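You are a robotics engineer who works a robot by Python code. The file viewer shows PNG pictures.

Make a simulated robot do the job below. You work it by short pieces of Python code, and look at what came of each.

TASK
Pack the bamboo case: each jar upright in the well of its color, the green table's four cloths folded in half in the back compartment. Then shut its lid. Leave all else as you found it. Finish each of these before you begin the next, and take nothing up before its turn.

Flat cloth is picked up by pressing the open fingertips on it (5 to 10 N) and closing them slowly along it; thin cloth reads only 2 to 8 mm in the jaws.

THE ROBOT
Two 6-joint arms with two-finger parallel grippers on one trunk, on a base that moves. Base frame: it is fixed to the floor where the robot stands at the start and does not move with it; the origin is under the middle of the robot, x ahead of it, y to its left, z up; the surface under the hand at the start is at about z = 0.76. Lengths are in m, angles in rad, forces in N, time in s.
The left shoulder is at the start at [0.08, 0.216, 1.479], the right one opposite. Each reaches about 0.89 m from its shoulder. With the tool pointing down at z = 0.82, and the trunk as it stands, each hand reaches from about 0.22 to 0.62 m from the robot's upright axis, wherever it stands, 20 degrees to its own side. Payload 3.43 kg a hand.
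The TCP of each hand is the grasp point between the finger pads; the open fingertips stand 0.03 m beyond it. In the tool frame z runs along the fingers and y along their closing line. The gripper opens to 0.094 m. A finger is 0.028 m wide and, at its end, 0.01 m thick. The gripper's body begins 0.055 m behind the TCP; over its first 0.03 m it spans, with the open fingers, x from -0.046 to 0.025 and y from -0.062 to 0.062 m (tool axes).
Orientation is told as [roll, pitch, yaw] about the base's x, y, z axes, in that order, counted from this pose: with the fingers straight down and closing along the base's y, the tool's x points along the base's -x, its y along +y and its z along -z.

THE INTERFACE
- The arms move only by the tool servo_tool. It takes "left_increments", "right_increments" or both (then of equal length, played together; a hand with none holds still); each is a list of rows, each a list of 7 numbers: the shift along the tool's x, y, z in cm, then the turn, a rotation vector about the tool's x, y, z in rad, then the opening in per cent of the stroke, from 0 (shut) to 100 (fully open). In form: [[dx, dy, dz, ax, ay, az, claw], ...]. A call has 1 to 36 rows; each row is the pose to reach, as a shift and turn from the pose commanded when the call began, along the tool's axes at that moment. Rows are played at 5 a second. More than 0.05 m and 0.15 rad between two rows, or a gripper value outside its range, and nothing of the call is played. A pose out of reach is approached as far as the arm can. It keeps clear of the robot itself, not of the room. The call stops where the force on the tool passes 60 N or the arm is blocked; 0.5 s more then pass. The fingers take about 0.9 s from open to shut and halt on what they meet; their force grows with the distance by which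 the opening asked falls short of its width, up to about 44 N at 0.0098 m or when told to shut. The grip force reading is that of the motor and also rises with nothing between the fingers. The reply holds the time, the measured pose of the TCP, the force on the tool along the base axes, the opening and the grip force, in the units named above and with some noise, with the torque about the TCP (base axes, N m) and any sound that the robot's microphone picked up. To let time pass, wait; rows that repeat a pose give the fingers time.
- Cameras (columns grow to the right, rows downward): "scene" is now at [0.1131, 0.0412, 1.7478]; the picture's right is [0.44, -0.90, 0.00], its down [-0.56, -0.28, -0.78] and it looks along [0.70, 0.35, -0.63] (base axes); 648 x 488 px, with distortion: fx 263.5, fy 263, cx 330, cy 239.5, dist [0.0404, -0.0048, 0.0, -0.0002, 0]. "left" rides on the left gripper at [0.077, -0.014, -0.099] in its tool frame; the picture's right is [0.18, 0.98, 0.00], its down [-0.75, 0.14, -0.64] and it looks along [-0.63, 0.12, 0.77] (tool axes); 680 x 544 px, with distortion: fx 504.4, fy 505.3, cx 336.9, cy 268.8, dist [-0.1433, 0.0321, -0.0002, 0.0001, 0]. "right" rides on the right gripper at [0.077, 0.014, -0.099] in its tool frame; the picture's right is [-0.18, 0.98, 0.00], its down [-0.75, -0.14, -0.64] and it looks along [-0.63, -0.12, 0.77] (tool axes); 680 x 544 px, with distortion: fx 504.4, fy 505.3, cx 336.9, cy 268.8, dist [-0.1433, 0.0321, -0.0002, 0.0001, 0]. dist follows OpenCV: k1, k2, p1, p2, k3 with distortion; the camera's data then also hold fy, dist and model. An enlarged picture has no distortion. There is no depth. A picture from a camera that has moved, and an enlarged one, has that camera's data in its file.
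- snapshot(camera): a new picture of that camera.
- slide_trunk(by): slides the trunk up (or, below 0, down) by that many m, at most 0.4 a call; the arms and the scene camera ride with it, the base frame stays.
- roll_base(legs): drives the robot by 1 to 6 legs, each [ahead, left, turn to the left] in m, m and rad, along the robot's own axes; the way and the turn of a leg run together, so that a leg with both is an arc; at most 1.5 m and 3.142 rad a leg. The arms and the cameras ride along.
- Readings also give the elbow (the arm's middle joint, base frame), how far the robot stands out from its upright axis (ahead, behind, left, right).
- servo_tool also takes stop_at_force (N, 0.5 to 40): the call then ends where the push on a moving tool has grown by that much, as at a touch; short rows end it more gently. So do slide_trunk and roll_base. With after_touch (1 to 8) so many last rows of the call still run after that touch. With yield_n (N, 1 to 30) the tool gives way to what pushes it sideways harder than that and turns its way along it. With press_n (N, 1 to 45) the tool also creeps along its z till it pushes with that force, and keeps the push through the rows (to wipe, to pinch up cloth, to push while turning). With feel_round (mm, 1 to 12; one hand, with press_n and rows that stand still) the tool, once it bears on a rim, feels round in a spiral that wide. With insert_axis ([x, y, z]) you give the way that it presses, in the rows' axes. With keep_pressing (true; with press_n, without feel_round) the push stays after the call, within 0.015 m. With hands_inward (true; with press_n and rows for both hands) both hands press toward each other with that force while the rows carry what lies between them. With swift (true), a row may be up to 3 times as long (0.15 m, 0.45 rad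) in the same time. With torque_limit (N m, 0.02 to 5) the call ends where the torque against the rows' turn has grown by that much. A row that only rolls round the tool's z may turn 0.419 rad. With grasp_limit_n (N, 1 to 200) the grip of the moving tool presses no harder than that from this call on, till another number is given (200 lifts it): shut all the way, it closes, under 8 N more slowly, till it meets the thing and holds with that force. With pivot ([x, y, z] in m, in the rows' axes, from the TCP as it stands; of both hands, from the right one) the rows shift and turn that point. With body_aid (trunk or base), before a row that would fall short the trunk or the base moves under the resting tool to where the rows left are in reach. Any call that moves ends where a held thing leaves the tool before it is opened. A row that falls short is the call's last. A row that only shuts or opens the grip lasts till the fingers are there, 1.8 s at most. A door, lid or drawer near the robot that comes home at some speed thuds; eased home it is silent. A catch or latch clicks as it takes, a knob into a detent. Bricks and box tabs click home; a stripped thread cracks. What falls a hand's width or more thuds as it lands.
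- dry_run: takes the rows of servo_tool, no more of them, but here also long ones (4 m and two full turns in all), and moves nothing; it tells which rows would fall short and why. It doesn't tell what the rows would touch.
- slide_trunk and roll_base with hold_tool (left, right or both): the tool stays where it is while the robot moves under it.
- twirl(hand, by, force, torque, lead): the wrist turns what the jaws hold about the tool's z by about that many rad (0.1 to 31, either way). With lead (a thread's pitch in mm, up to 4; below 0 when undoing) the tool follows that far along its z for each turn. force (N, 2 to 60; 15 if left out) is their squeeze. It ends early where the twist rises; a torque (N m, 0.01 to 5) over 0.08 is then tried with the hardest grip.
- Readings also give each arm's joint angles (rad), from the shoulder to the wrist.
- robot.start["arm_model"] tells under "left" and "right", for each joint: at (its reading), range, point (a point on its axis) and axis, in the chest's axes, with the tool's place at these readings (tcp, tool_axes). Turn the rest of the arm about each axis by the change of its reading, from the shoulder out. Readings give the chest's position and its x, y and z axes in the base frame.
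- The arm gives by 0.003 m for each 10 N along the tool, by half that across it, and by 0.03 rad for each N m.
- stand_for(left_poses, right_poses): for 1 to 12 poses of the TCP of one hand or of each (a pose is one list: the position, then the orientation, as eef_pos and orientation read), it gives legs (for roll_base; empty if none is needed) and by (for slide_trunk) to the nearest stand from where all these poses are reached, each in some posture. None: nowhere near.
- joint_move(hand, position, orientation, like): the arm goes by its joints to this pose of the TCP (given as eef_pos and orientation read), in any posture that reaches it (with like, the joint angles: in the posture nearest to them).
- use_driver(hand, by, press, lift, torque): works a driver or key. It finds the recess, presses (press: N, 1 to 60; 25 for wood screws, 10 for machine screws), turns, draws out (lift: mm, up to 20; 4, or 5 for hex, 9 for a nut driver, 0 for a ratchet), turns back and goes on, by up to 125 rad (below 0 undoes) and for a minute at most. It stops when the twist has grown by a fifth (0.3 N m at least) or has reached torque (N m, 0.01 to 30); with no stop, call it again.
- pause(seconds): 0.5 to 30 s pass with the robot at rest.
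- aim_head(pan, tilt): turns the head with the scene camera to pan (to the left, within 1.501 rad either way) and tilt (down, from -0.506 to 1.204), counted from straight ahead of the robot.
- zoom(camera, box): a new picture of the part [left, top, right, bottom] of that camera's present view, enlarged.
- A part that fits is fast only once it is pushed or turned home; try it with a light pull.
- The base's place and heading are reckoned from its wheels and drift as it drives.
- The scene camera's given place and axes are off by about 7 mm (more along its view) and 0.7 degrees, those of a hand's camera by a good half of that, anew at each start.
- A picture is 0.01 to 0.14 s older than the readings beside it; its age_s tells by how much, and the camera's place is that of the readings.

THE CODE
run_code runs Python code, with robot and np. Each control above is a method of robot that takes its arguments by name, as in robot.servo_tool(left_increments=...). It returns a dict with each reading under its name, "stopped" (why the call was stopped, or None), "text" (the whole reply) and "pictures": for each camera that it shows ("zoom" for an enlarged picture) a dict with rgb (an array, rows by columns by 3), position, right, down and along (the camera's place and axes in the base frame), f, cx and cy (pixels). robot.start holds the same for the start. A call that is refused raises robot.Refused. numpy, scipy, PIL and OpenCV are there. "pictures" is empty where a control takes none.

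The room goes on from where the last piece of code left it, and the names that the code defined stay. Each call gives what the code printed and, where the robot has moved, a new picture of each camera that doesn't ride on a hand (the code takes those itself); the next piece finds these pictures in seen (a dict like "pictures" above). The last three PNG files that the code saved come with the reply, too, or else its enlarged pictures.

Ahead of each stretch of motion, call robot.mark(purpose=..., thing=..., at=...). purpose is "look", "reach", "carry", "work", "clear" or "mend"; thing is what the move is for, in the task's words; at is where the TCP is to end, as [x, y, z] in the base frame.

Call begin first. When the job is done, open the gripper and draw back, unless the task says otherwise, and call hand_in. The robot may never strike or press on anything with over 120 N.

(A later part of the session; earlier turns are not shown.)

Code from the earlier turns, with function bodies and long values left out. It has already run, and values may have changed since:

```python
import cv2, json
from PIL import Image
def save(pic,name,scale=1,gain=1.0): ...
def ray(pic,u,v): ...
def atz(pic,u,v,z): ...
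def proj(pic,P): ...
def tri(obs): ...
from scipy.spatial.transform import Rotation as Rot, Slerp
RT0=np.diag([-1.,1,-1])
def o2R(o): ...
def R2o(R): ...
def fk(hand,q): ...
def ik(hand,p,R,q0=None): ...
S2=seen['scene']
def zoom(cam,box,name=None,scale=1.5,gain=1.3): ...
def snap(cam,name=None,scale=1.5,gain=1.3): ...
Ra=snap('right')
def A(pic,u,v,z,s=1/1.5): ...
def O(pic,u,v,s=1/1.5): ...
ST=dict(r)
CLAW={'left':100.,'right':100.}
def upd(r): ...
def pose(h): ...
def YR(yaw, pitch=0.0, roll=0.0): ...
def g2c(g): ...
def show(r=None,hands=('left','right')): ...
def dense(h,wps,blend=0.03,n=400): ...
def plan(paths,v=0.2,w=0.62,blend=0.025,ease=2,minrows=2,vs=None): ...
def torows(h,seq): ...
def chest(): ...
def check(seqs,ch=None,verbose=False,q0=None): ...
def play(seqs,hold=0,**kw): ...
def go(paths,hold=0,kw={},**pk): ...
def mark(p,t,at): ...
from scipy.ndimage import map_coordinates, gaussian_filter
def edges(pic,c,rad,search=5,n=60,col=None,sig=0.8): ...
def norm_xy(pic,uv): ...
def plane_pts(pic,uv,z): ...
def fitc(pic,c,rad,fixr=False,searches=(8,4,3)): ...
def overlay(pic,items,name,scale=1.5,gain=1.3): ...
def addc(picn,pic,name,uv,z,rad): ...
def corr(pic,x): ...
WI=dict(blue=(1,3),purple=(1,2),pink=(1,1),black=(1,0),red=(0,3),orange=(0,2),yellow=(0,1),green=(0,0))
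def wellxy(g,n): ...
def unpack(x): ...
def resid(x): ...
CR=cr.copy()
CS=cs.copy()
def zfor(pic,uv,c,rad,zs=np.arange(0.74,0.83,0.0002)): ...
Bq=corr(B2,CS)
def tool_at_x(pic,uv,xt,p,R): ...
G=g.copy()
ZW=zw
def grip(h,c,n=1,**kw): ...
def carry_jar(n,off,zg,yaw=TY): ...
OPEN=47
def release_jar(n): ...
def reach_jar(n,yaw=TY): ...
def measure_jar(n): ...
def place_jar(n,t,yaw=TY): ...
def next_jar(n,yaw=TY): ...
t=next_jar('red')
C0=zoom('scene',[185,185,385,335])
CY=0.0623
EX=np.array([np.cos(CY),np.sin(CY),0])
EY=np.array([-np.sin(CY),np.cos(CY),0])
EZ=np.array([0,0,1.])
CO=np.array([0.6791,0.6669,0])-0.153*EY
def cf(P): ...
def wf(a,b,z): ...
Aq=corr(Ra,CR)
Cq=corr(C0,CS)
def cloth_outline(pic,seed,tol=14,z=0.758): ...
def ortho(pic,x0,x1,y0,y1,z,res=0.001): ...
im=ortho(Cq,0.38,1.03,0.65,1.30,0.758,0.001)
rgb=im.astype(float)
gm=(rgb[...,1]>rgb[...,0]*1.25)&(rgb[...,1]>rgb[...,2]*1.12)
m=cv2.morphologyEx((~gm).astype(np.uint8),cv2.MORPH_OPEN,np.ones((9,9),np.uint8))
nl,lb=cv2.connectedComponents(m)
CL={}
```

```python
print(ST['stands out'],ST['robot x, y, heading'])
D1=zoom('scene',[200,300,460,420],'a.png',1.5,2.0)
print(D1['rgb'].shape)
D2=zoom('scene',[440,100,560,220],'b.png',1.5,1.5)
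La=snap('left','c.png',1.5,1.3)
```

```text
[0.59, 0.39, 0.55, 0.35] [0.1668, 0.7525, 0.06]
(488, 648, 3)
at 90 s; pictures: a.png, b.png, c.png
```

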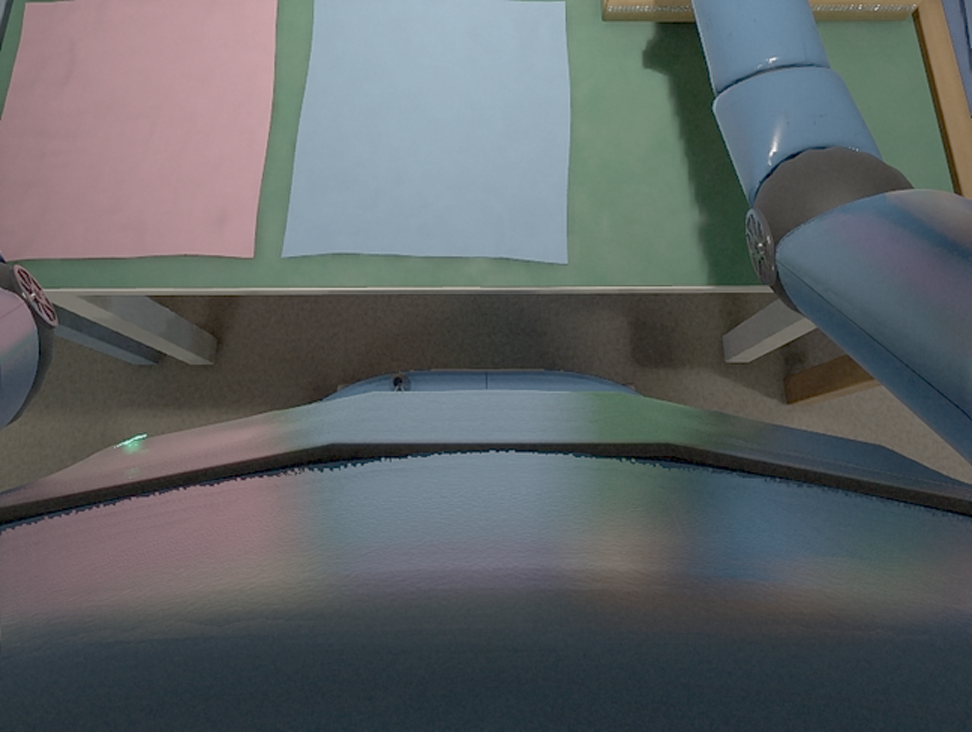

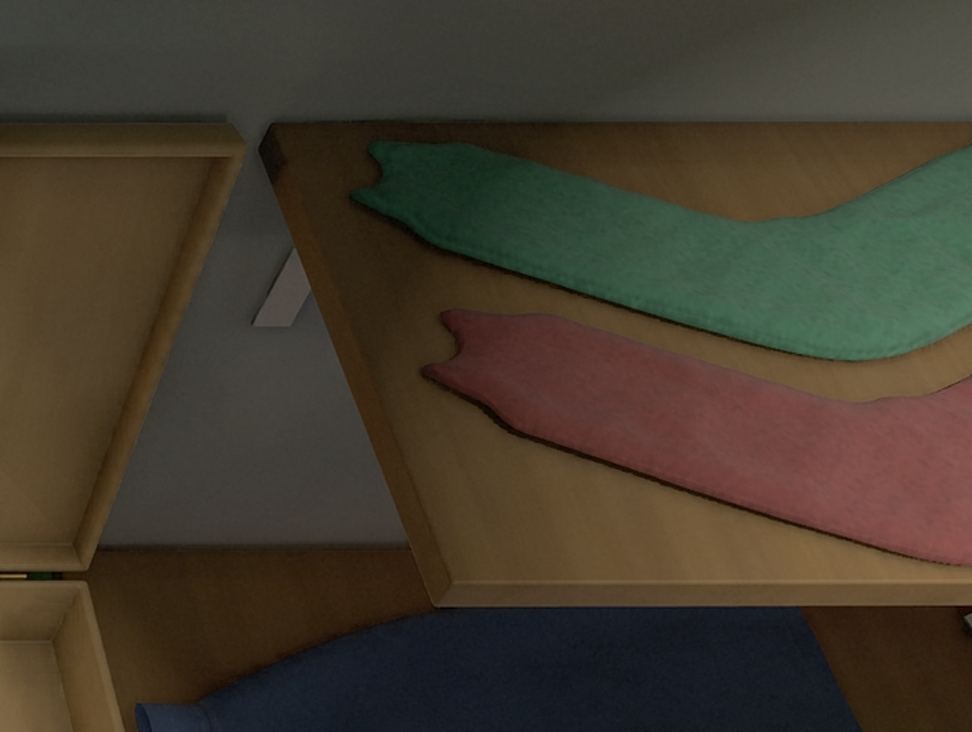

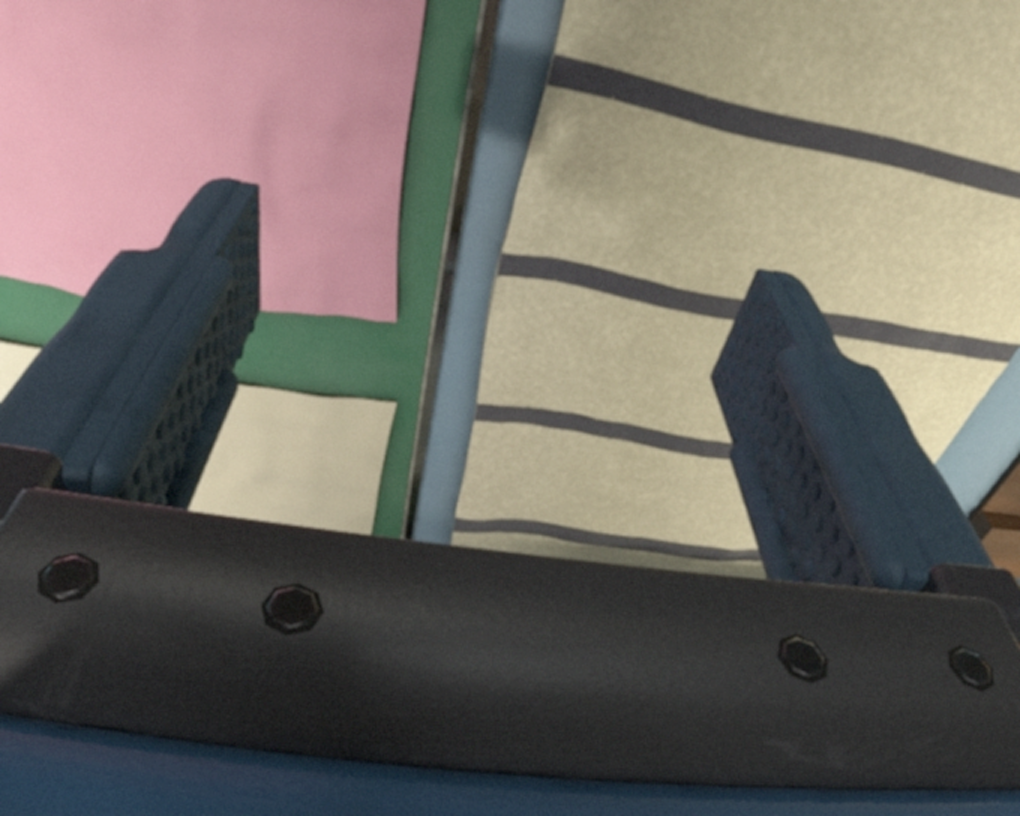

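```python
Dq=corr(D1,CS); c,Rc_=chest()
def rb(P): return (Rc_.T@(np.array(P)-[c[0],c[1],0])).round(3)
for z in [0.15,0.25,0.35]:
    print(z,[rb(A(Dq,*uv,z))[:2] for uv in [(487,370),(400,371),(570,370),(338,386),(634,387),(325,400),(642,394)]])
print('chest edge',[rb(A(Dq,487,391,z)) for z in (1.2,1.3,1.4)])
print('right leg',A(Dq,724,363,0),A(Dq,724,335,0),A(Dq,748,363,0),'left leg',A(Dq,216,365,0),A(Dq,216,340,0),'wood leg',A(Dq,786,403,0),A(Dq,785,377,0))
Eq=corr(D2,CS)
print('shelf',A(Eq,453,583,1.091),A(Eq,272,124,1.091),[A(Eq,437,606,z) for z in (1.06,1.07)])
print('left shelf',tri([(S2,171,196),(robot.start['pictures']['scene'],144,203)]),tri([(S2,191,135),(robot.start['pictures']['scene'],201,180)]))
F1=zoom('scene',[60,100,260,250],'a.png',1.5,1.5)
```

```text
0.15 [array([ 0.248, -0.003]), array([0.247, 0.118]), array([ 0.248, -0.118]), array([0.228, 0.202]), array([ 0.226, -0.205]), array([0.211, 0.219]), array([ 0.217, -0.216])]
0.25 [array([ 0.239, -0.003]), array([0.238, 0.11 ]), array([ 0.238, -0.11 ]), array([0.22 , 0.189]), array([ 0.218, -0.192]), array([0.204, 0.205]), array([ 0.21 , -0.201])]
0.35 [array([ 0.229, -0.002]), array([0.228, 0.102]), array([ 0.229, -0.102]), array([0.212, 0.176]), array([ 0.21 , -0.178]), array([0.197, 0.19 ]), array([ 0.203, -0.187])]
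chest edge [array([0.141, 0.   , 1.2  ]), array([0.133, 0.001, 1.3  ]), array([0.126, 0.001, 1.4  ])]
right leg [0.4593 0.4034 0.    ] [0.4994 0.4009 0.    ] [0.4615 0.3666 0.    ] left leg [0.4118 1.1791 0.    ] [0.4469 1.1859 0.    ] wood leg [0.4093 0.3136 0.    ] [0.4451 0.3118 0.    ]
shelf [0.7627 0.343  1.091 ] [1.0803 0.3632 1.091 ] [array([0.775 , 0.3311, 1.06  ]), array([0.7667, 0.3383, 1.07  ])]
left shelf (array([0.6684, 1.1962, 1.1608]), [np.float64(0.020292513001433077), np.float64(0.02029251300143299)]) (array([1.0207, 1.2905, 1.0819]), [np.float64(0.0050805011857939265), np.float64(0.0050805011857940055)])
at 90 s; pictures: a.png
```

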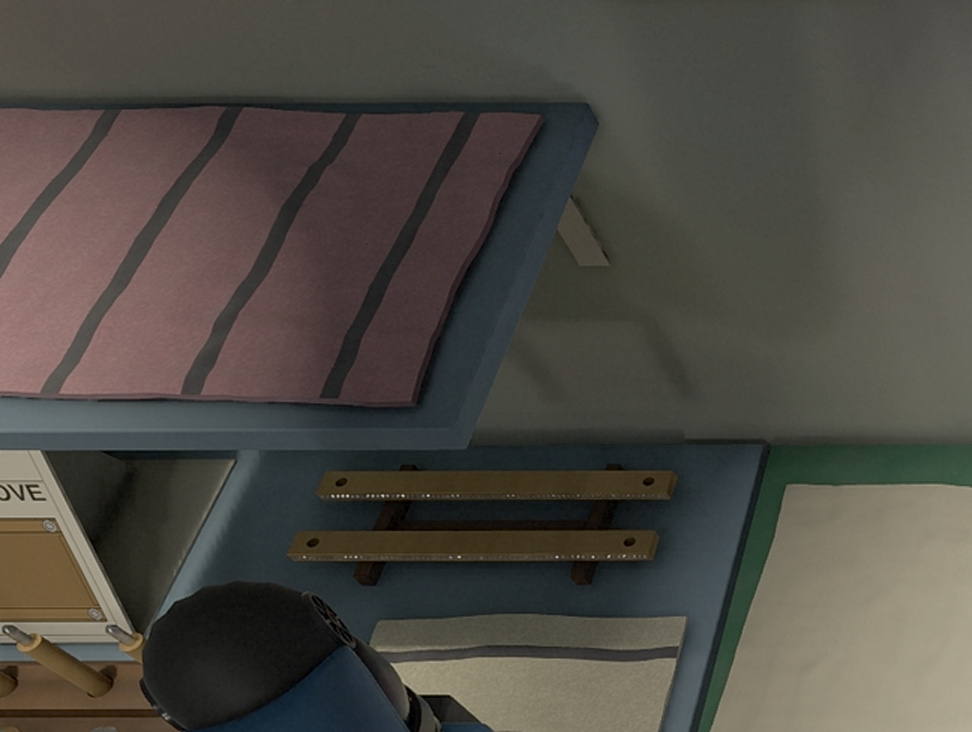

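```python
SP=0.072
def pair(M,psi,th,s=None):
    s=SP if s is None else s
    Rz=Rot.from_euler('z',psi).as_matrix(); Ry=Rot.from_euler('y',-th).as_matrix(); out={}
    for h,sg in (('left',1),('right',-1)):
        R=Rz@Ry@Rot.from_euler('z',-sg*np.pi/2).as_matrix()@RT0
        out[h]=(np.array(M)+sg*s*Rz[:,1]-0.03*R[:,2],R)
    return out
def pairplan(wps,vs,ease=2,w=0.5):
    """wps: rows [x,y,z,psi,th,claw], first = present"""
    W=np.array(wps,float); d=np.linalg.norm(np.diff(W[:,:3],axis=0),axis=1); a=np.linalg.norm(np.diff(W[:,3:5],axis=0),axis=1)
    T=np.maximum(np.maximum(d/np.array(vs),a/w),np.maximum(abs(np.diff(W[:,5]))/100,1e-3)); tk=np.r_[0,np.cumsum(T)]
    dt=0.01;k=int(ease*20); t=np.clip(np.arange(-k*dt,tk[-1]+k*dt+dt,dt),0,tk[-1])
    X=np.stack([np.convolve(np.interp(t,tk,W[:,j]),np.ones(k+1)/(k+1),'valid') for j in range(6)],1)
    N=max(2,int(np.ceil((tk[-1]+k*dt)/0.2))); ii=np.linspace(0,len(X)-1,N+1)[1:]
    Y=np.stack([np.interp(ii,np.arange(len(X)),X[:,j]) for j in range(6)],1); Y[-1]=W[-1]
    out={'left':[],'right':[]}
    for y in Y:
        pp=pair(y[:3],y[3],y[4])
        for h in out: out[h].append((pp[h][0],pp[h][1],float(np.clip(y[5],0,100))))
    return out
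def stance(x,y,hd,z): return np.array([x,y,z]),Rot.from_euler('z',hd).as_matrix()
CL['pink']=(np.array([0.553,1.106]),0.075)
ZT=0.757
Q0={'left':np.array([-0.3,0.2,0,1.6,0,-1.8,-1.3]),'right':np.array([-0.3,0.2,0,1.6,0,-1.8,-1.3])}
def testpath(n):
    c,a=CL[n]
    return [[*c,ZT,a,0,0],[*c,ZT+0.06,a,0.1,0],[c[0],c[1]-0.02,ZT+0.14,a,0.45,0],[*wf(0.2,0.25,0.94),CY,0.7,0],[*wf(0.25,0.003,0.935),CY,0.7,0],[*wf(0.26,0.003,0.87),CY,0.65,0],[*wf(0.18,0.003,0.79),CY,0.35,0]]
for st in [(0.26,0.78,0.0,1.33),(0.26,0.77,0.0,1.35)]:
    for n in ['blue','purple','pink']:
        print(st,n); sq=pairplan(testpath(n),[0.2]*6); qs=check(sq,stance(*st),q0=Q0)
```

```text
(0.26, 0.78, 0.0, 1.33) blue
left rows 26 bad [] qmin [-0.73 -0.41  0.    0.5  -0.5  -1.81 -1.18] qmax [-0.41  0.85  0.    2.49 -0.01 -1.1  -0.66] elbow zmin 0.966
right rows 26 bad [] qmin [-0.86 -0.3   0.    1.42 -0.33 -1.86 -1.88] qmax [ 0.24  0.37  0.    2.41  0.19 -1.26 -0.84] elbow zmin 0.966
(0.26, 0.78, 0.0, 1.33) purple
left rows 21 bad [] qmin [-0.73  0.24  0.    0.5  -0.5  -1.7  -1.36] qmax [-0.16  0.85  0.    1.87 -0.   -1.1  -0.66] elbow zmin 0.987
right rows 21 bad [] qmin [-0.4   0.23  0.    0.87 -0.17 -1.64 -1.88] qmax [ 0.24  0.63  0.    1.89  0.19 -1.26 -1.24] elbow zmin 0.985
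(0.26, 0.78, 0.0, 1.33) pink
left rows 30 bad [] qmin [-0.73 -0.41  0.    0.5  -0.5  -1.85 -2.3 ] qmax [ 0.91  0.85  0.    2.51  0.31 -1.1  -0.66] elbow zmin 0.966
right rows 30 bad [] qmin [-1.29  0.15  0.    1.14 -0.45 -1.84 -1.88] qmax [ 0.24  0.47  0.    1.99  0.19 -1.26 -0.48] elbow zmin 0.977
(0.26, 0.77, 0.0, 1.35) blue
left rows 26 bad [] qmin [-0.72 -0.46  0.    0.4  -0.5  -1.74 -1.18] qmax [-0.38  0.86  0.    2.45 -0.01 -1.03 -0.65] elbow zmin 0.986
right rows 26 bad [] qmin [-0.89 -0.3   0.    1.37 -0.34 -1.8  -1.86] qmax [ 0.22  0.35  0.    2.34  0.18 -1.2  -0.8 ] elbow zmin 0.986
(0.26, 0.77, 0.0, 1.35) purple
left rows 21 bad [] qmin [-0.72  0.21  0.    0.4  -0.5  -1.64 -1.38] qmax [-0.14  0.86  0.    1.84 -0.   -1.03 -0.65] elbow zmin 1.003
right rows 21 bad [] qmin [-0.42  0.21  0.    0.73 -0.18 -1.57 -1.86] qmax [ 0.22  0.68  0.    1.85  0.18 -1.2  -1.22] elbow zmin 1.003
(0.26, 0.77, 0.0, 1.35) pink
left rows 30 bad [] qmin [-0.72 -0.42  0.    0.4  -0.5  -1.79 -2.34] qmax [ 0.94  0.86  0.    2.45  0.32 -1.03 -0.65] elbow zmin 0.986
right rows 30 bad [] qmin [-1.29  0.14  0.    1.01 -0.45 -1.78 -1.86] qmax [ 0.22  0.51  0.    1.93  0.18 -1.2  -0.45] elbow zmin 0.997
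at 90 s; pictures: none, as the robot has not moved
```

```python
STP=(0.25,0.77,0.0,1.335)
def to_now(p,R,st):
    c1,R1=stance(*st); c0,R0=chest()
    return c0+R0@(R1.T@(p-c1)), R0@R1.T@R
c,a=CL['blue']; pp=pair([*c,ZT+0.05],a,0)
PO=53
pre={h:to_now(*pp[h],STP) for h in pp}
pr,Rr=pose('right'); pl,Rl=pose('left')
def mixR(R0,R1,f): return Slerp([0,1],Rot.from_matrix([R0,R1]))(f).as_matrix()
paths={'right':[(np.r_[pr[:2],0.885],None,OPEN),(np.r_[pr[:2]+[-0.03,0.015],0.915],mixR(Rr,pre['right'][1],0.12),OPEN),(*pre['right'],PO)],
       'left':[(pl+0.12*(pre['left'][0]-pl),mixR(Rl,pre['left'][1],0.12),92),(pl+0.25*(pre['left'][0]-pl),mixR(Rl,pre['left'][1],0.25),85),(*pre['left'],PO)]}
sq=plan(paths,vs=[0.12,0.2,0.2],w=0.68); check(sq)
def dry(sq):
    return robot.dry_run(**{h+'_increments':torows(h,s[:36]) for h,s in sq.items()})['text']
d=dry(sq); print(d,pre)
```

```text
right rows 16 bad [] qmin [-0.69 -0.1   0.    1.25  0.   -1.91 -0.9 ] qmax [-0.12  0.32  0.    2.01  0.01 -1.57  0.12] elbow zmin 1.059
left rows 16 bad [] qmin [-0.36 -0.27  0.    1.71  0.   -1.95 -1.19] qmax [ 0.67  0.21  0.    2.16  0.   -1.9  -0.7 ] elbow zmin 1.059
every row is in reach {'left': (array([0.477 , 0.8985, 0.9254]), array([[-0.081 ,  0.9967, -0.0002],
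       [ 0.9967,  0.081 , -0.0001],
       [-0.0001, -0.0002, -1.    ]])), 'right': (array([0.4887, 0.755 , 0.9254]), array([[ 0.081 , -0.9967, -0.0002],
       [-0.9967, -0.081 , -0.0001],
       [ 0.0001,  0.0002, -1.    ]]))}
at 90 s; pictures: scene
```

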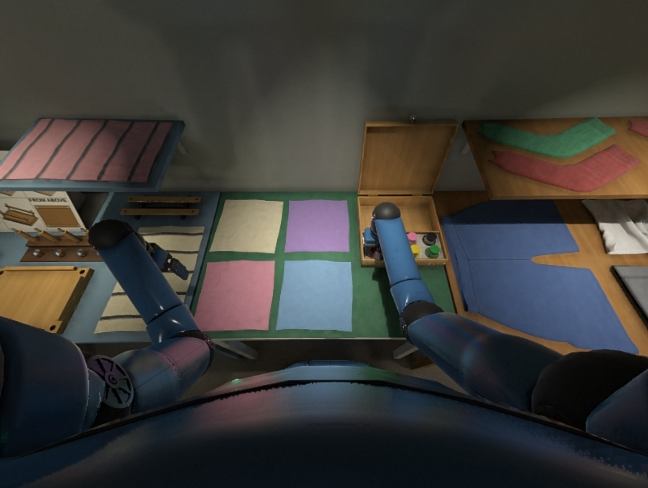

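```python
mark('reach','blue cloth',pp['right'][0])
r=play(sq); show(r)
assert not r['stopped']
H1=zoom('scene',[345,190,455,273],'a.png')
def roll_to(x,y,hd):
    x0,y0,h0=ST['robot x, y, heading']; dh=hd-h0
    d=Rot.from_euler('z',-h0).apply([x-x0,y-y0,0])[:2]
    if abs(dh)>1e-3:
        # leg runs as an arc: invert it
        Vm=np.array([[np.sin(dh),-(1-np.cos(dh))],[1-np.cos(dh),np.sin(dh)]])/dh
        d=np.linalg.solve(Vm,d)
    return upd(robot.roll_base(legs=[[float(d[0]),float(d[1]),float(dh)]]))
r=roll_to(*STP[:3]); show(r); print(ST['robot x, y, heading'],ST['stands out'])
assert not r['stopped']
r=upd(robot.slide_trunk(by=STP[3]-ST['chest position'][2])); show(r)
Lh=snap('left','b.png',1.2);Rh=snap('right','c.png',1.2)
```

```text
left p [0.4773, 0.8976, 0.9253] o [0.003, -0.004, -1.492] F [-1.4, 0.6, 0.9] gap 0.05 gf 0.1
right p [0.4882, 0.755, 0.9245] o [-0.007, 0.005, 1.651] F [0.0, 0.2, -1.2] gap 0.05 gf 0.1
["left joints allow a turn about the tool's z of: [1.745, -4.189]", "right joints allow a turn about the tool's z of: [3.84, -2.094]"]
t 94.1 chest [0.1667, 0.7529, 1.4235]
left p [0.5697, 0.8942, 0.9258] o [0.0, -0.004, -1.553] F [-0.9, -0.2, 1.0] gap 0.05 gf 0.0
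right p [0.572, 0.7514, 0.9243] o [-0.002, 0.003, 1.588] F [-1.7, 1.1, 0.1] gap 0.05 gf 0.0
t 96.0 chest [0.251, 0.769, 1.4235]
[0.2531, 0.7677, -0.006] [0.38, 0.37, 0.36, 0.35]
left p [0.5694, 0.8942, 0.8378] o [0.002, -0.004, -1.553] F [0.7, -0.9, 0.7] gap 0.05 gf 0.0
right p [0.5718, 0.7513, 0.8365] o [-0.002, 0.003, 1.588] F [-0.7, 1.3, -0.8] gap 0.05 gf 0.1
t 97.7 chest [0.2501, 0.7689, 1.3347]
at 98 s; pictures: scene, a.png, b.png, c.png
```

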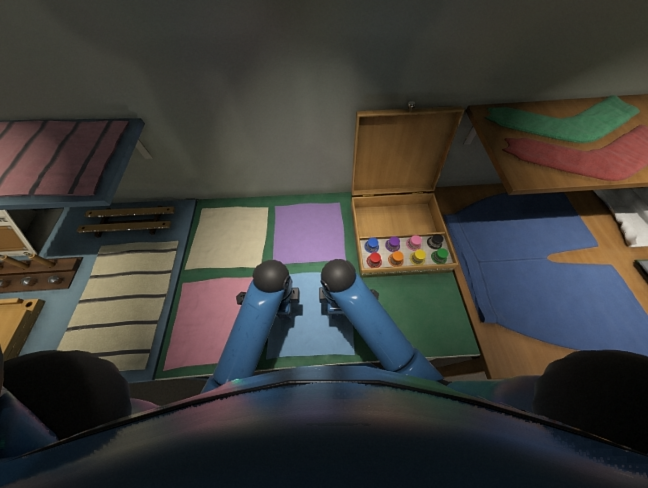

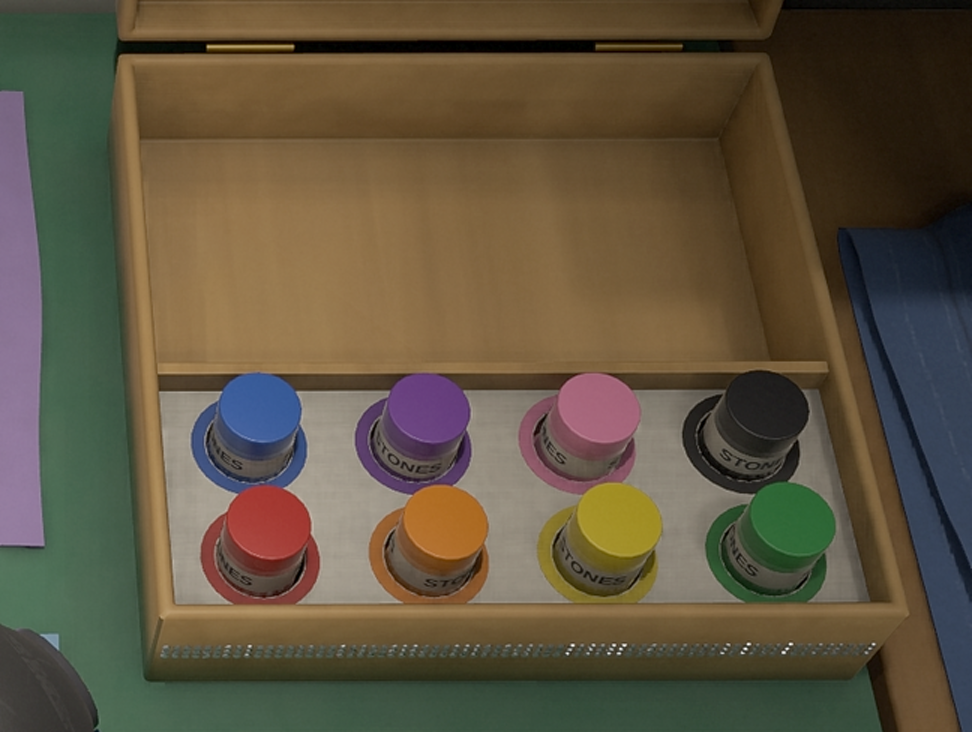

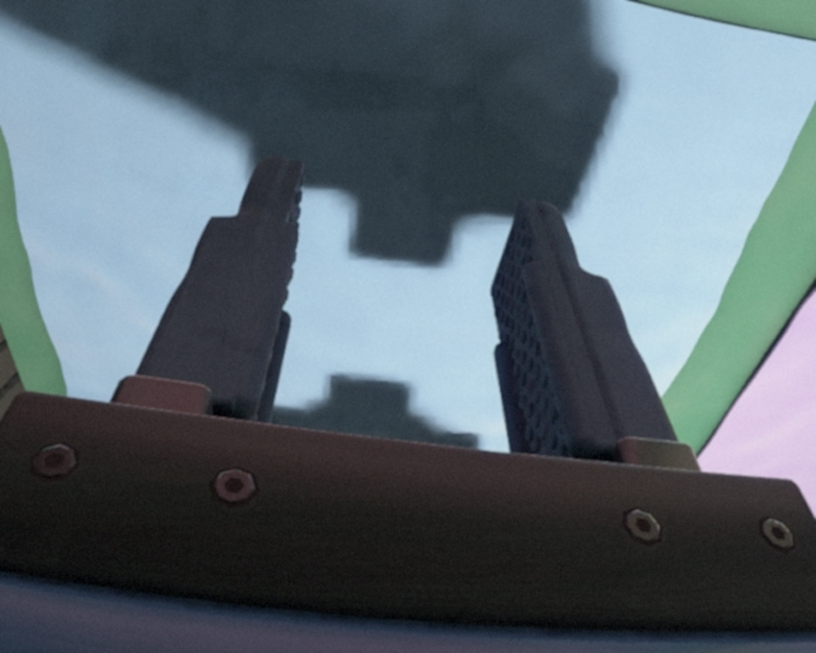

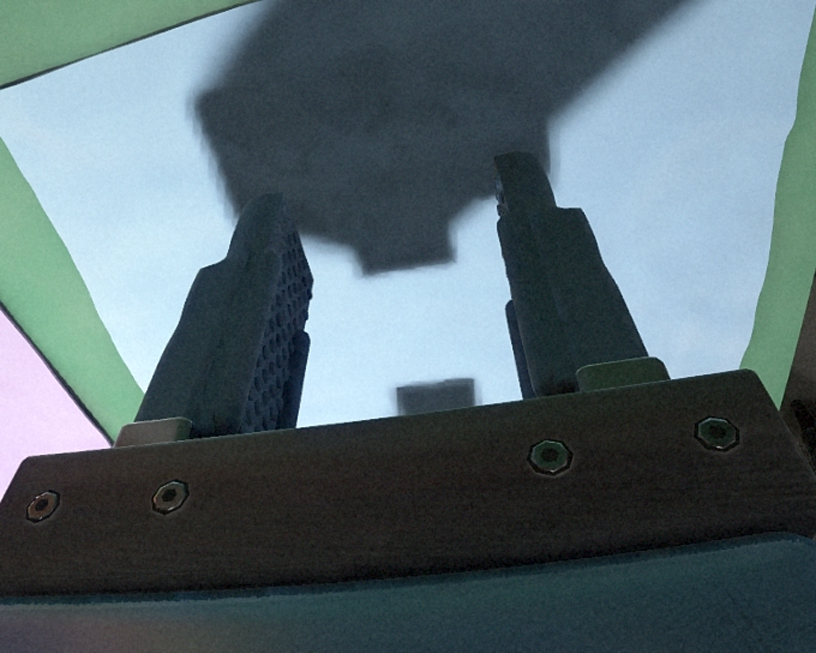

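```python
def shift_tool(pic,h,d):
    q=dict(pic); q['position']=np.array(pic['position'])+pose(h)[1]@np.array(d); return q
def tool_at(pic,h,uv,s,xt=0.014):
    p,R=pose(h); o,rr=ray(pic,(uv[0]+.5)/s-.5,(uv[1]+.5)/s-.5); o=R.T@(o-p); rr=R.T@rr
    return o+rr*(xt-o[0])/rr[0]
print('L',tool_at(Lh,'left',(302,161),1.2),tool_at(Lh,'left',(520,201),1.2))
Rhq=corr(Rh,CR)
print('R',tool_at(Rhq,'right',(496,156),1.2),tool_at(Rhq,'right',(283,194),1.2))
def hcam(h,pic):
    return shift_tool(corr(pic,CR),h,[0,0.0019,0]) if h=='right' else shift_tool(pic,h,LOFF)
LOFF=np.zeros(3)
def greenmask(im):
    rgb=cv2.GaussianBlur(im,(3,3),0).astype(float); return (rgb[...,1]>rgb[...,0]*1.13)&(rgb[...,1]>rgb[...,2]*1.08)
def midline(pic,c,a,bs,z=0.758):
    ex=np.array([np.cos(a),np.sin(a)]);ey=np.array([-ex[1],ex[0]]); gm=greenmask(pic['rgb']).astype(np.float32); out=[]
    for b in bs:
        e=[]
        for sg in (-1,1):
            ts=np.arange(0.105,0.145,0.0002); P=c+b*ey+sg*ts[:,None]*ex
            uv=proj(pic,np.c_[P,np.full(len(ts),z)]); v=map_coordinates(gm,[uv[:,1],uv[:,0]],order=1,cval=0)
            i=np.where(v>0.5)[0]; e.append(sg*ts[i[0]] if len(i) else np.nan)
        out.append([b,*e,np.mean(e),e[1]-e[0]])
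    return np.array(out)
c,a=CL['blue']
print(midline(hcam('right',Rh),c,a,[-0.09,-0.072,-0.05,-0.03,0,0.02]))
print(midline(hcam('left',Lh),c,a,[0.09,0.072,0.05,0.03,0,-0.02]))
print(midline(Cq,c,a,[-0.11,-0.072,-0.03,0,0.03,0.072,0.11]))
print('side R',A(hcam('right',Rh),130,45,0.758,1/1.2),'side L',A(hcam('left',Lh),720,21,0.758,1/1.2))
def reg_case():
    z=zoom('scene',[340,190,470,288]); q=corr(z,CS); ds=[]
    for n in WI:
        try:
            cc,rr,e=fitc(q,np.r_[wellxy(G,n)+DXY,0.8345],0.017,searches=(10,5,3))
            if len(e)>30 and abs(rr-0.017)<0.0007: ds.append(np.r_[wellxy(G,n),cc[:2]-wellxy(G,n)])
        except Exception: pass
    return np.array(ds),q
DXY=np.zeros(2)
ds,q=reg_case(); print(ds)
Hq=corr(H1,CS)
print([ (fitc(Hq,np.r_[wellxy(G,n),0.8345],0.017)[0][:2]-wellxy(G,n)).round(4) for n in WI])
```

```text
L [ 0.014  -0.0269  0.03  ] [0.014  0.0251 0.0283]
R [0.014  0.0251 0.0364] [ 0.014  -0.0281  0.0355]
[[-0.09   -0.1264  0.1252 -0.0006  0.2516]
 [-0.072  -0.1266  0.1256 -0.0005  0.2522]
 [-0.05   -0.1248  0.1266  0.0009  0.2514]
 [-0.03   -0.1258  0.129   0.0016  0.2548]
 [ 0.     -0.1276  0.1308  0.0016  0.2584]
 [ 0.02   -0.1274  0.1368  0.0047  0.2642]]
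[[ 0.09       nan  0.1274     nan     nan]
 [ 0.072      nan  0.1282     nan     nan]
 [ 0.05   -0.1298  0.1304  0.0003  0.2602]
 [ 0.03   -0.131   0.1334  0.0012  0.2644]
 [ 0.     -0.1314  0.135   0.0018  0.2664]
 [-0.02   -0.1322  0.1346  0.0012  0.2668]]
[[-0.11   -0.1278  0.125  -0.0014  0.2528]
 [-0.072  -0.1242  0.1248  0.0003  0.249 ]
 [-0.03   -0.1248  0.1284  0.0018  0.2532]
 [ 0.     -0.1258  0.1298  0.002   0.2556]
 [ 0.03   -0.126   0.1288  0.0014  0.2548]
 [ 0.072  -0.1254  0.1246 -0.0004  0.25  ]
 [ 0.11   -0.1298  0.122  -0.0039  0.2518]]
side R [0.6425 0.7029 0.758 ] side L [0.6501 0.9526 0.758 ]
[[ 0.7707  0.6279 -0.0003  0.0006]
 [ 0.7751  0.558  -0.0006  0.0008]
 [ 0.7794  0.4881 -0.0009  0.0003]
 [ 0.7838  0.4182  0.0002  0.0005]
 [ 0.7169  0.6245 -0.0003  0.002 ]
 [ 0.7213  0.5546 -0.0003  0.0007]
 [ 0.7256  0.4847  0.0006  0.0005]
 [ 0.73    0.4148  0.0007  0.0006]]
[array([-0.0006, -0.0001]), array([-0.001,  0.   ]), array([-0.0013, -0.0004]), array([-0.0002, -0.0003]), array([-0.0004,  0.0013]), array([-0.0005, -0.    ]), array([ 0.0002, -0.0002]), array([ 0.0003, -0.0001])]
at 98 s; pictures: 137_zoom.png
```

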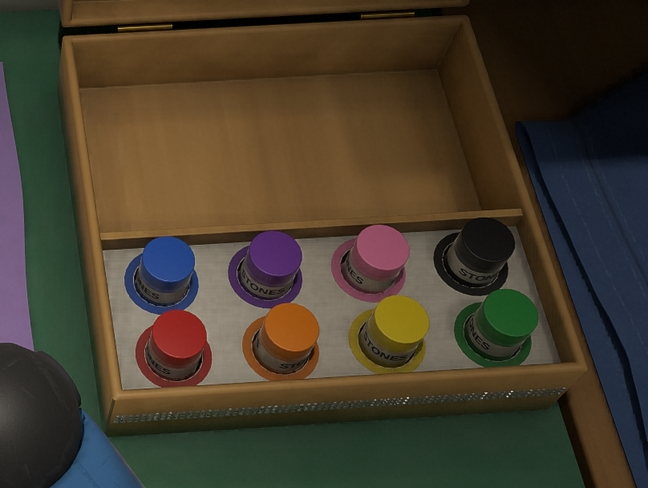

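```python
c=np.array([0.5703,0.826]); a=0.022
pp=pair([*c,0.7645],a,0)
mark('reach','blue cloth',pp['right'][0])
r=go({h:[(*pp[h],PO)] for h in pp},v=0.06,ease=1); show(r)
def both(rows,**kw): 
    r=upd(robot.servo_tool(left_increments=rows,right_increments=rows,**kw)); CLAW['left']=CLAW['right']=rows[-1][6]; return r
mark('work','blue cloth',pp['right'][0]-[0,0,0.005])
r=both([[0,0,0,0,0,0,PO]]*5,press_n=7,grasp_limit_n=200); show(r)
Lh=snap('left','b.png',1.2);Rh=snap('right','c.png',1.2)
```

```text
left p [0.5683, 0.8983, 0.7943] o [0.0, -0.002, -1.553] F [0.1, 0.4, 1.7] gap 0.05 gf 0.0
right p [0.5722, 0.7546, 0.7938] o [-0.002, 0.003, 1.588] F [-0.9, -1.0, 0.5] gap 0.05 gf 0.1
["left joints allow a turn about the tool's z of: [1.745, -4.189]", "right joints allow a turn about the tool's z of: [3.84, -2.094]"]
t 99.6 chest [0.2501, 0.7689, 1.3347]
left p [0.5681, 0.8981, 0.7913] o [0.002, -0.002, -1.553] F [0.1, 1.8, 6.4] gap 0.05 gf 0.1
right p [0.5722, 0.7547, 0.7918] o [-0.002, 0.003, 1.588] F [-0.4, -1.5, 7.0] gap 0.05 gf 0.1
["left joints allow a turn about the tool's z of: [1.745, -4.189]", "right joints allow a turn about the tool's z of: [3.84, -2.094]"]
t 100.8 chest [0.2492, 0.7687, 1.3348]
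at 101 s; pictures: scene, b.png, c.png
```

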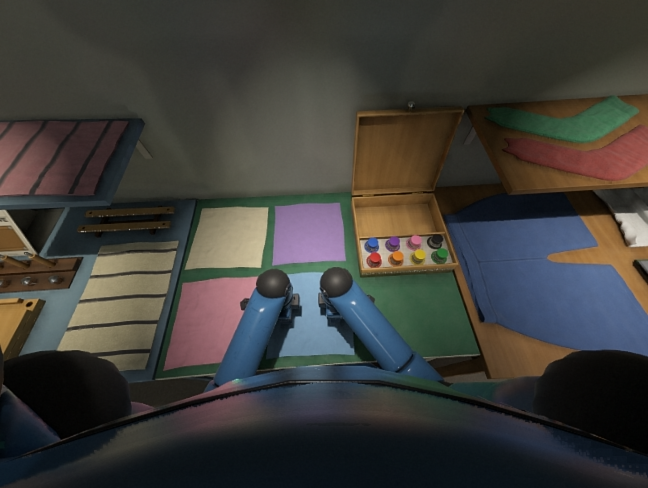

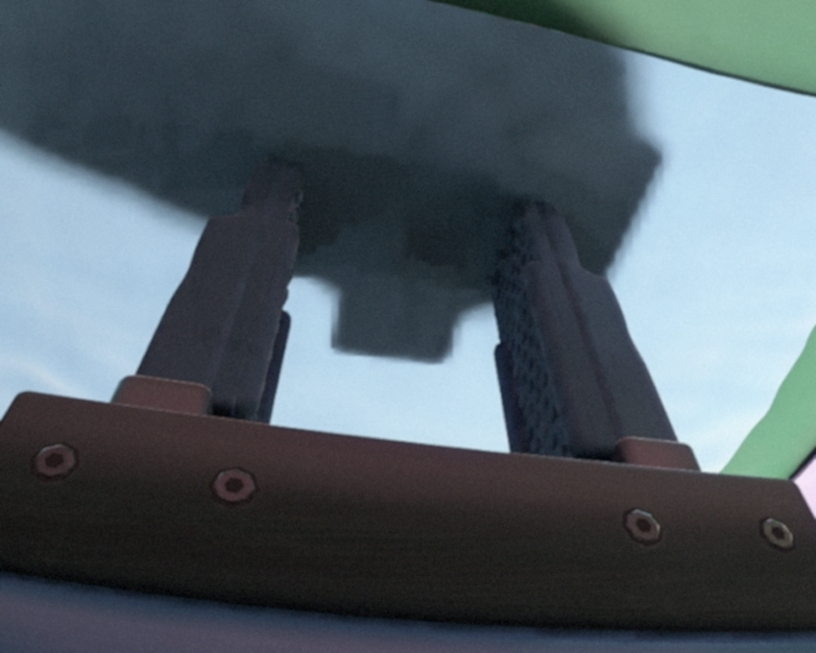

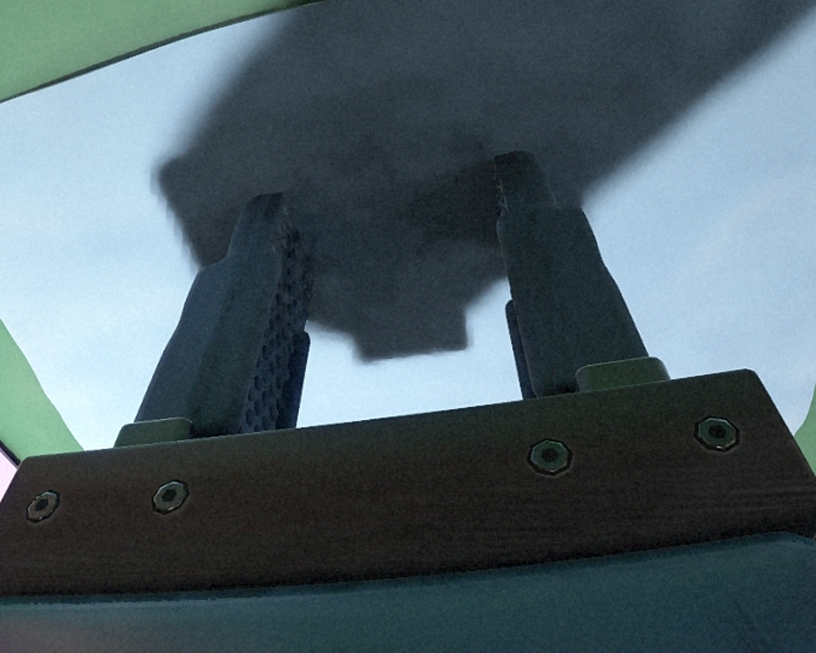

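```python
rows=[[0,0,0,0,0,0,float(x)] for x in np.linspace(PO,0,11)[1:]]+[[0,0,0,0,0,0,0]]*2
r=both(rows,press_n=7); show(r)
Lh=snap('left','b.png',1.2,1.6);Rh=snap('right','c.png',1.2,1.6)
zoom('scene',[240,250,380,365],'a.png');
```

```text
left p [0.5696, 0.8972, 0.7913] o [0.002, -0.005, -1.552] F [1.6, -3.1, 8.0] gap 0.0019 gf 43.7
right p [0.5714, 0.7552, 0.7919] o [0.0, -0.002, 1.593] F [-3.5, 1.6, 6.6] gap 0.0081 gf 11.9
["left joints allow a turn about the tool's z of: [1.745, -4.189]", "right joints allow a turn about the tool's z of: [3.84, -2.094]"]
t 110.2 chest [0.2486, 0.7686, 1.3348]
at 110 s; pictures: scene, b.png, c.png, a.png
```

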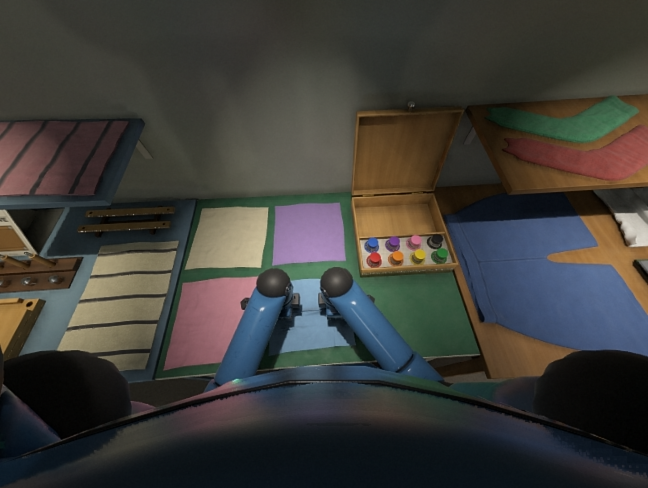

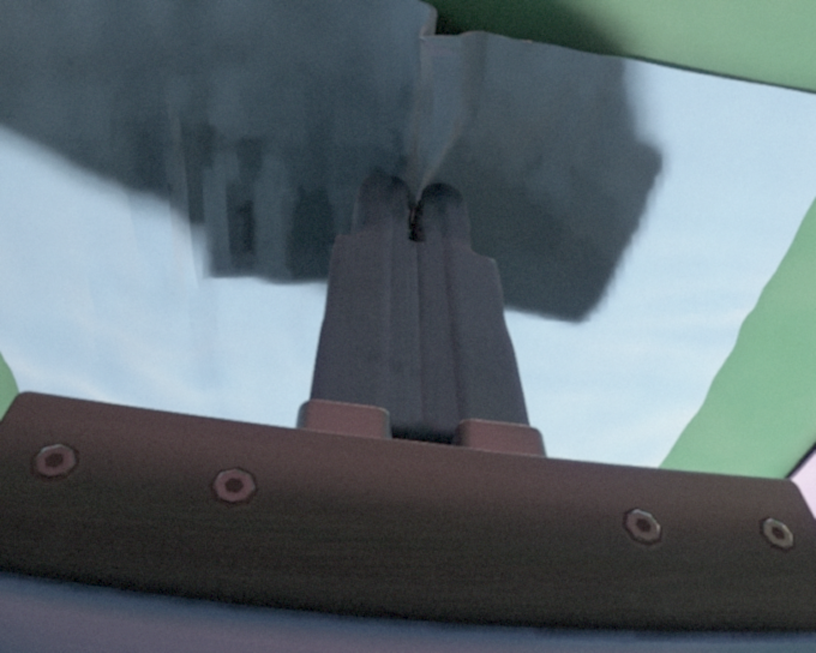

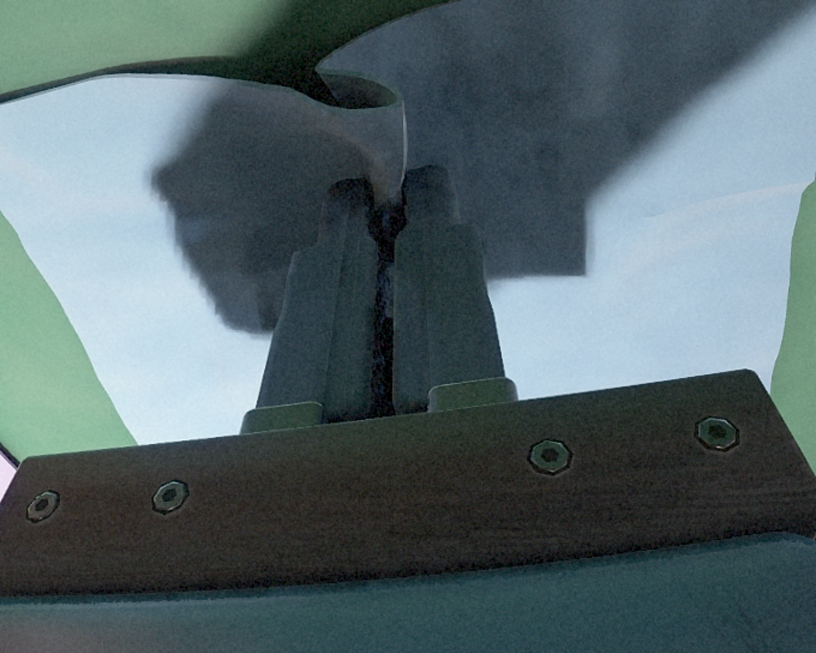

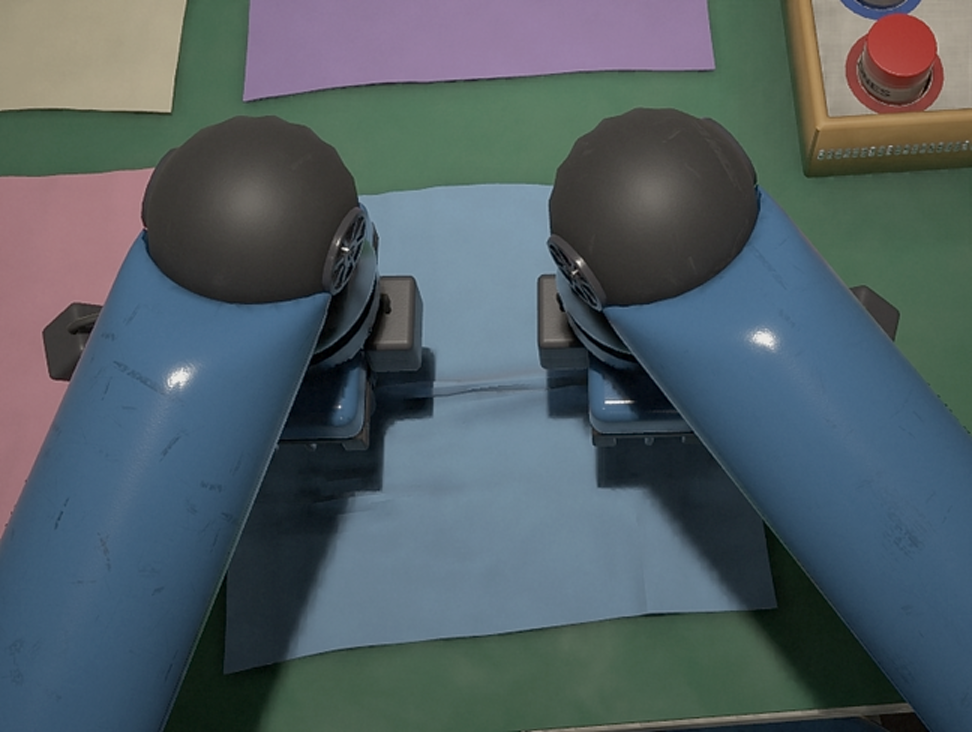

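```python
r=grip('right',0,1,grasp_limit_n=200); show(r)
Lh=snap('left','b.png',1.2,1.6);Rh=snap('right','c.png',1.2,1.6)
K1=zoom('scene',[240,250,380,365])
def midline(pic,c,a,bs,z=0.758,t0=0.07):
    ex=np.array([np.cos(a),np.sin(a)]);ey=np.array([-ex[1],ex[0]]); gm=greenmask(pic['rgb']).astype(np.float32); out=[]
    for b in bs:
        e=[]
        for sg in (-1,1):
            ts=np.arange(t0,0.145,0.0002); P=c+b*ey+sg*ts[:,None]*ex
            uv=proj(pic,np.c_[P,np.full(len(ts),z)]); v=map_coordinates(gm,[uv[:,1],uv[:,0]],order=1,cval=0)
            i=np.where(v>0.5)[0]; e.append(sg*ts[i[0]] if len(i) else np.nan)
        out.append([b,*e,np.mean(e),e[1]-e[0]])
    return np.array(out)
print(midline(hcam('right',Rh),c,a,[-0.1,-0.09,-0.072,-0.05,-0.03]))
print(midline(hcam('left',Lh),c,a,[0.1,0.09,0.072,0.05,0.03]))
print(midline(corr(K1,CS),c,a,[-0.11,-0.072,-0.03,0,0.03,0.072,0.11]))
```

```text
left p [0.5696, 0.8972, 0.7913] o [0.002, -0.005, -1.552] F [1.5, -3.1, 8.0] gap 0.0019 gf 44.0
right p [0.5715, 0.7552, 0.7919] o [0.0, -0.002, 1.593] F [-3.7, 1.6, 6.8] gap 0.0081 gf 11.5
["right joints allow a turn about the tool's z of: [3.84, -2.094]"]
t 110.5 chest [0.2487, 0.7686, 1.3348]
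[[-0.1        nan     nan     nan     nan]
 [-0.09       nan  0.1008     nan     nan]
 [-0.072      nan  0.1012     nan     nan]
 [-0.05   -0.1066  0.1026 -0.002   0.2092]
 [-0.03   -0.1096  0.106  -0.0018  0.2156]]
[[0.1       nan    nan    nan    nan]
 [0.09      nan 0.105     nan    nan]
 [0.072     nan 0.1058    nan    nan]
 [0.05      nan 0.1084    nan    nan]
 [0.03      nan 0.1102    nan    nan]]
[[-0.11   -0.1038  0.139   0.0176  0.2428]
 [-0.072  -0.1042  0.1444  0.0201  0.2486]
 [-0.03   -0.108   0.1044 -0.0018  0.2124]
 [ 0.     -0.111   0.106  -0.0025  0.217 ]
 [ 0.03   -0.1128  0.105  -0.0039  0.2178]
 [ 0.072  -0.116   0.1066 -0.0047  0.2226]
 [ 0.11   -0.123   0.1428  0.0099  0.2658]]
at 111 s; pictures: scene, b.png, c.png
```

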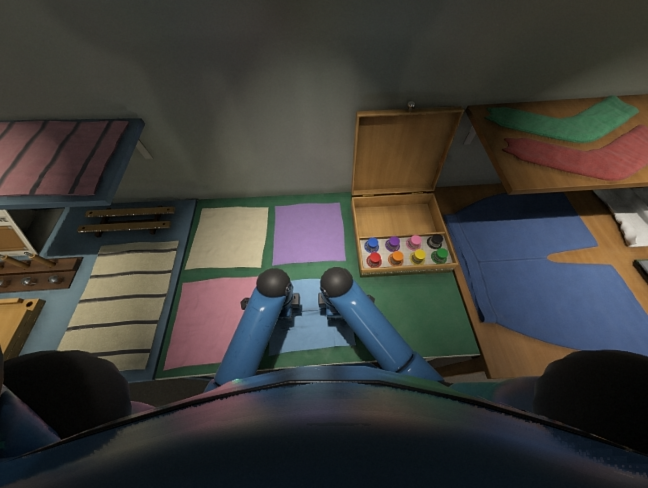

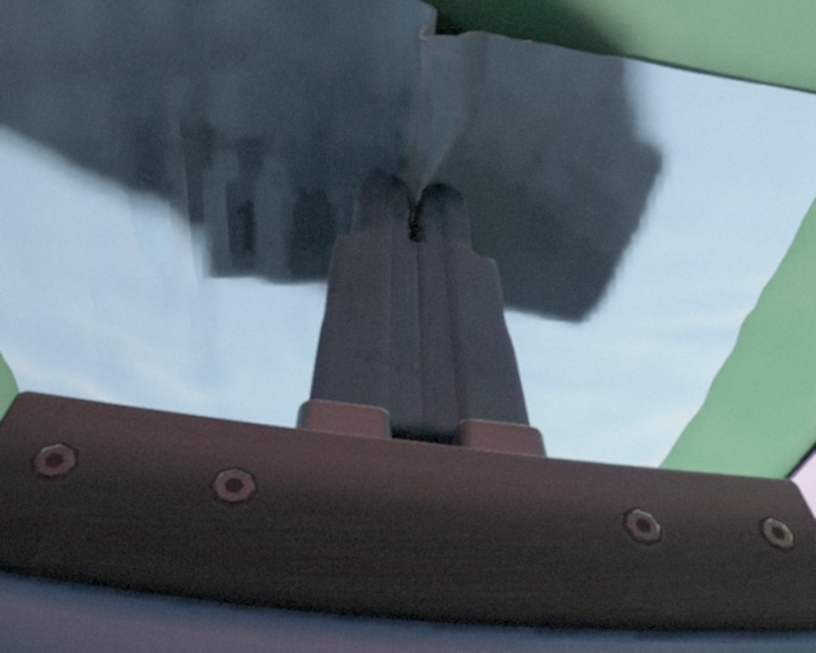

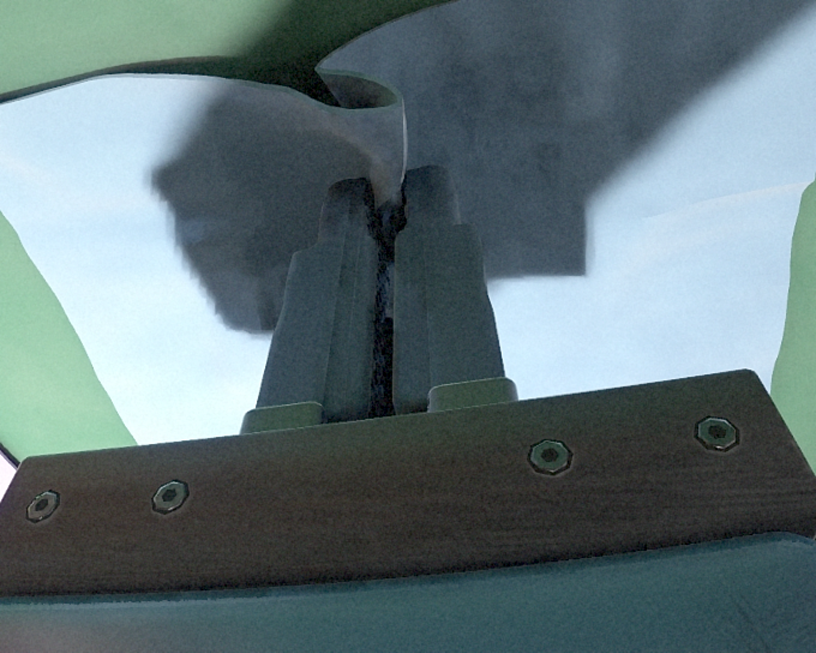

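```python
def curM():
    tips=[pose(h)[0]+0.03*pose(h)[1][:,2] for h in ('left','right')]
    d=tips[0]-tips[1]; psi=np.arctan2(-d[0],d[1]); z=(pose('left')[1][:,2]+pose('right')[1][:,2])/2
    th=np.arctan2(z@[np.cos(psi),np.sin(psi),0],-z[2])
    return [*((tips[0]+tips[1])/2),psi,th,CLAW['right']],np.linalg.norm(d)/2
w0,s0=curM(); print(w0,s0)
mark('work','blue cloth',[c[0],c[1]-0.072,0.82])
sq=pairplan([w0,[*c,0.785,a,0,0]],[0.04],ease=1)
r=play(sq,grasp_limit_n=200); show(r)
Lh=snap('left','b.png',1.2,1.6);Rh=snap('right','c.png',1.2,1.6)
zoom('scene',[240,250,380,365],'a.png');
```

```text
[np.float64(0.5705807382584185), np.float64(0.8261555701523353), np.float64(0.7616002474992144), np.float64(0.01294690413657559), np.float64(0.0010053569333490194), 0] 0.07090216112543571
left p [0.5679, 0.8993, 0.8109] o [-0.003, 0.007, -1.552] F [-1.9, -0.7, -1.1] gap 0.0019 gf 44.3
right p [0.5727, 0.7535, 0.8117] o [0.002, 0.004, 1.594] F [0.3, 2.1, -1.8] gap 0.0078 gf 10.1
["left joints allow a turn about the tool's z of: [1.745, -4.189]", "right joints allow a turn about the tool's z of: [3.84, -2.094]"]
t 112.2 chest [0.2502, 0.7689, 1.3347]
at 112 s; pictures: scene, b.png, c.png, a.png
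```

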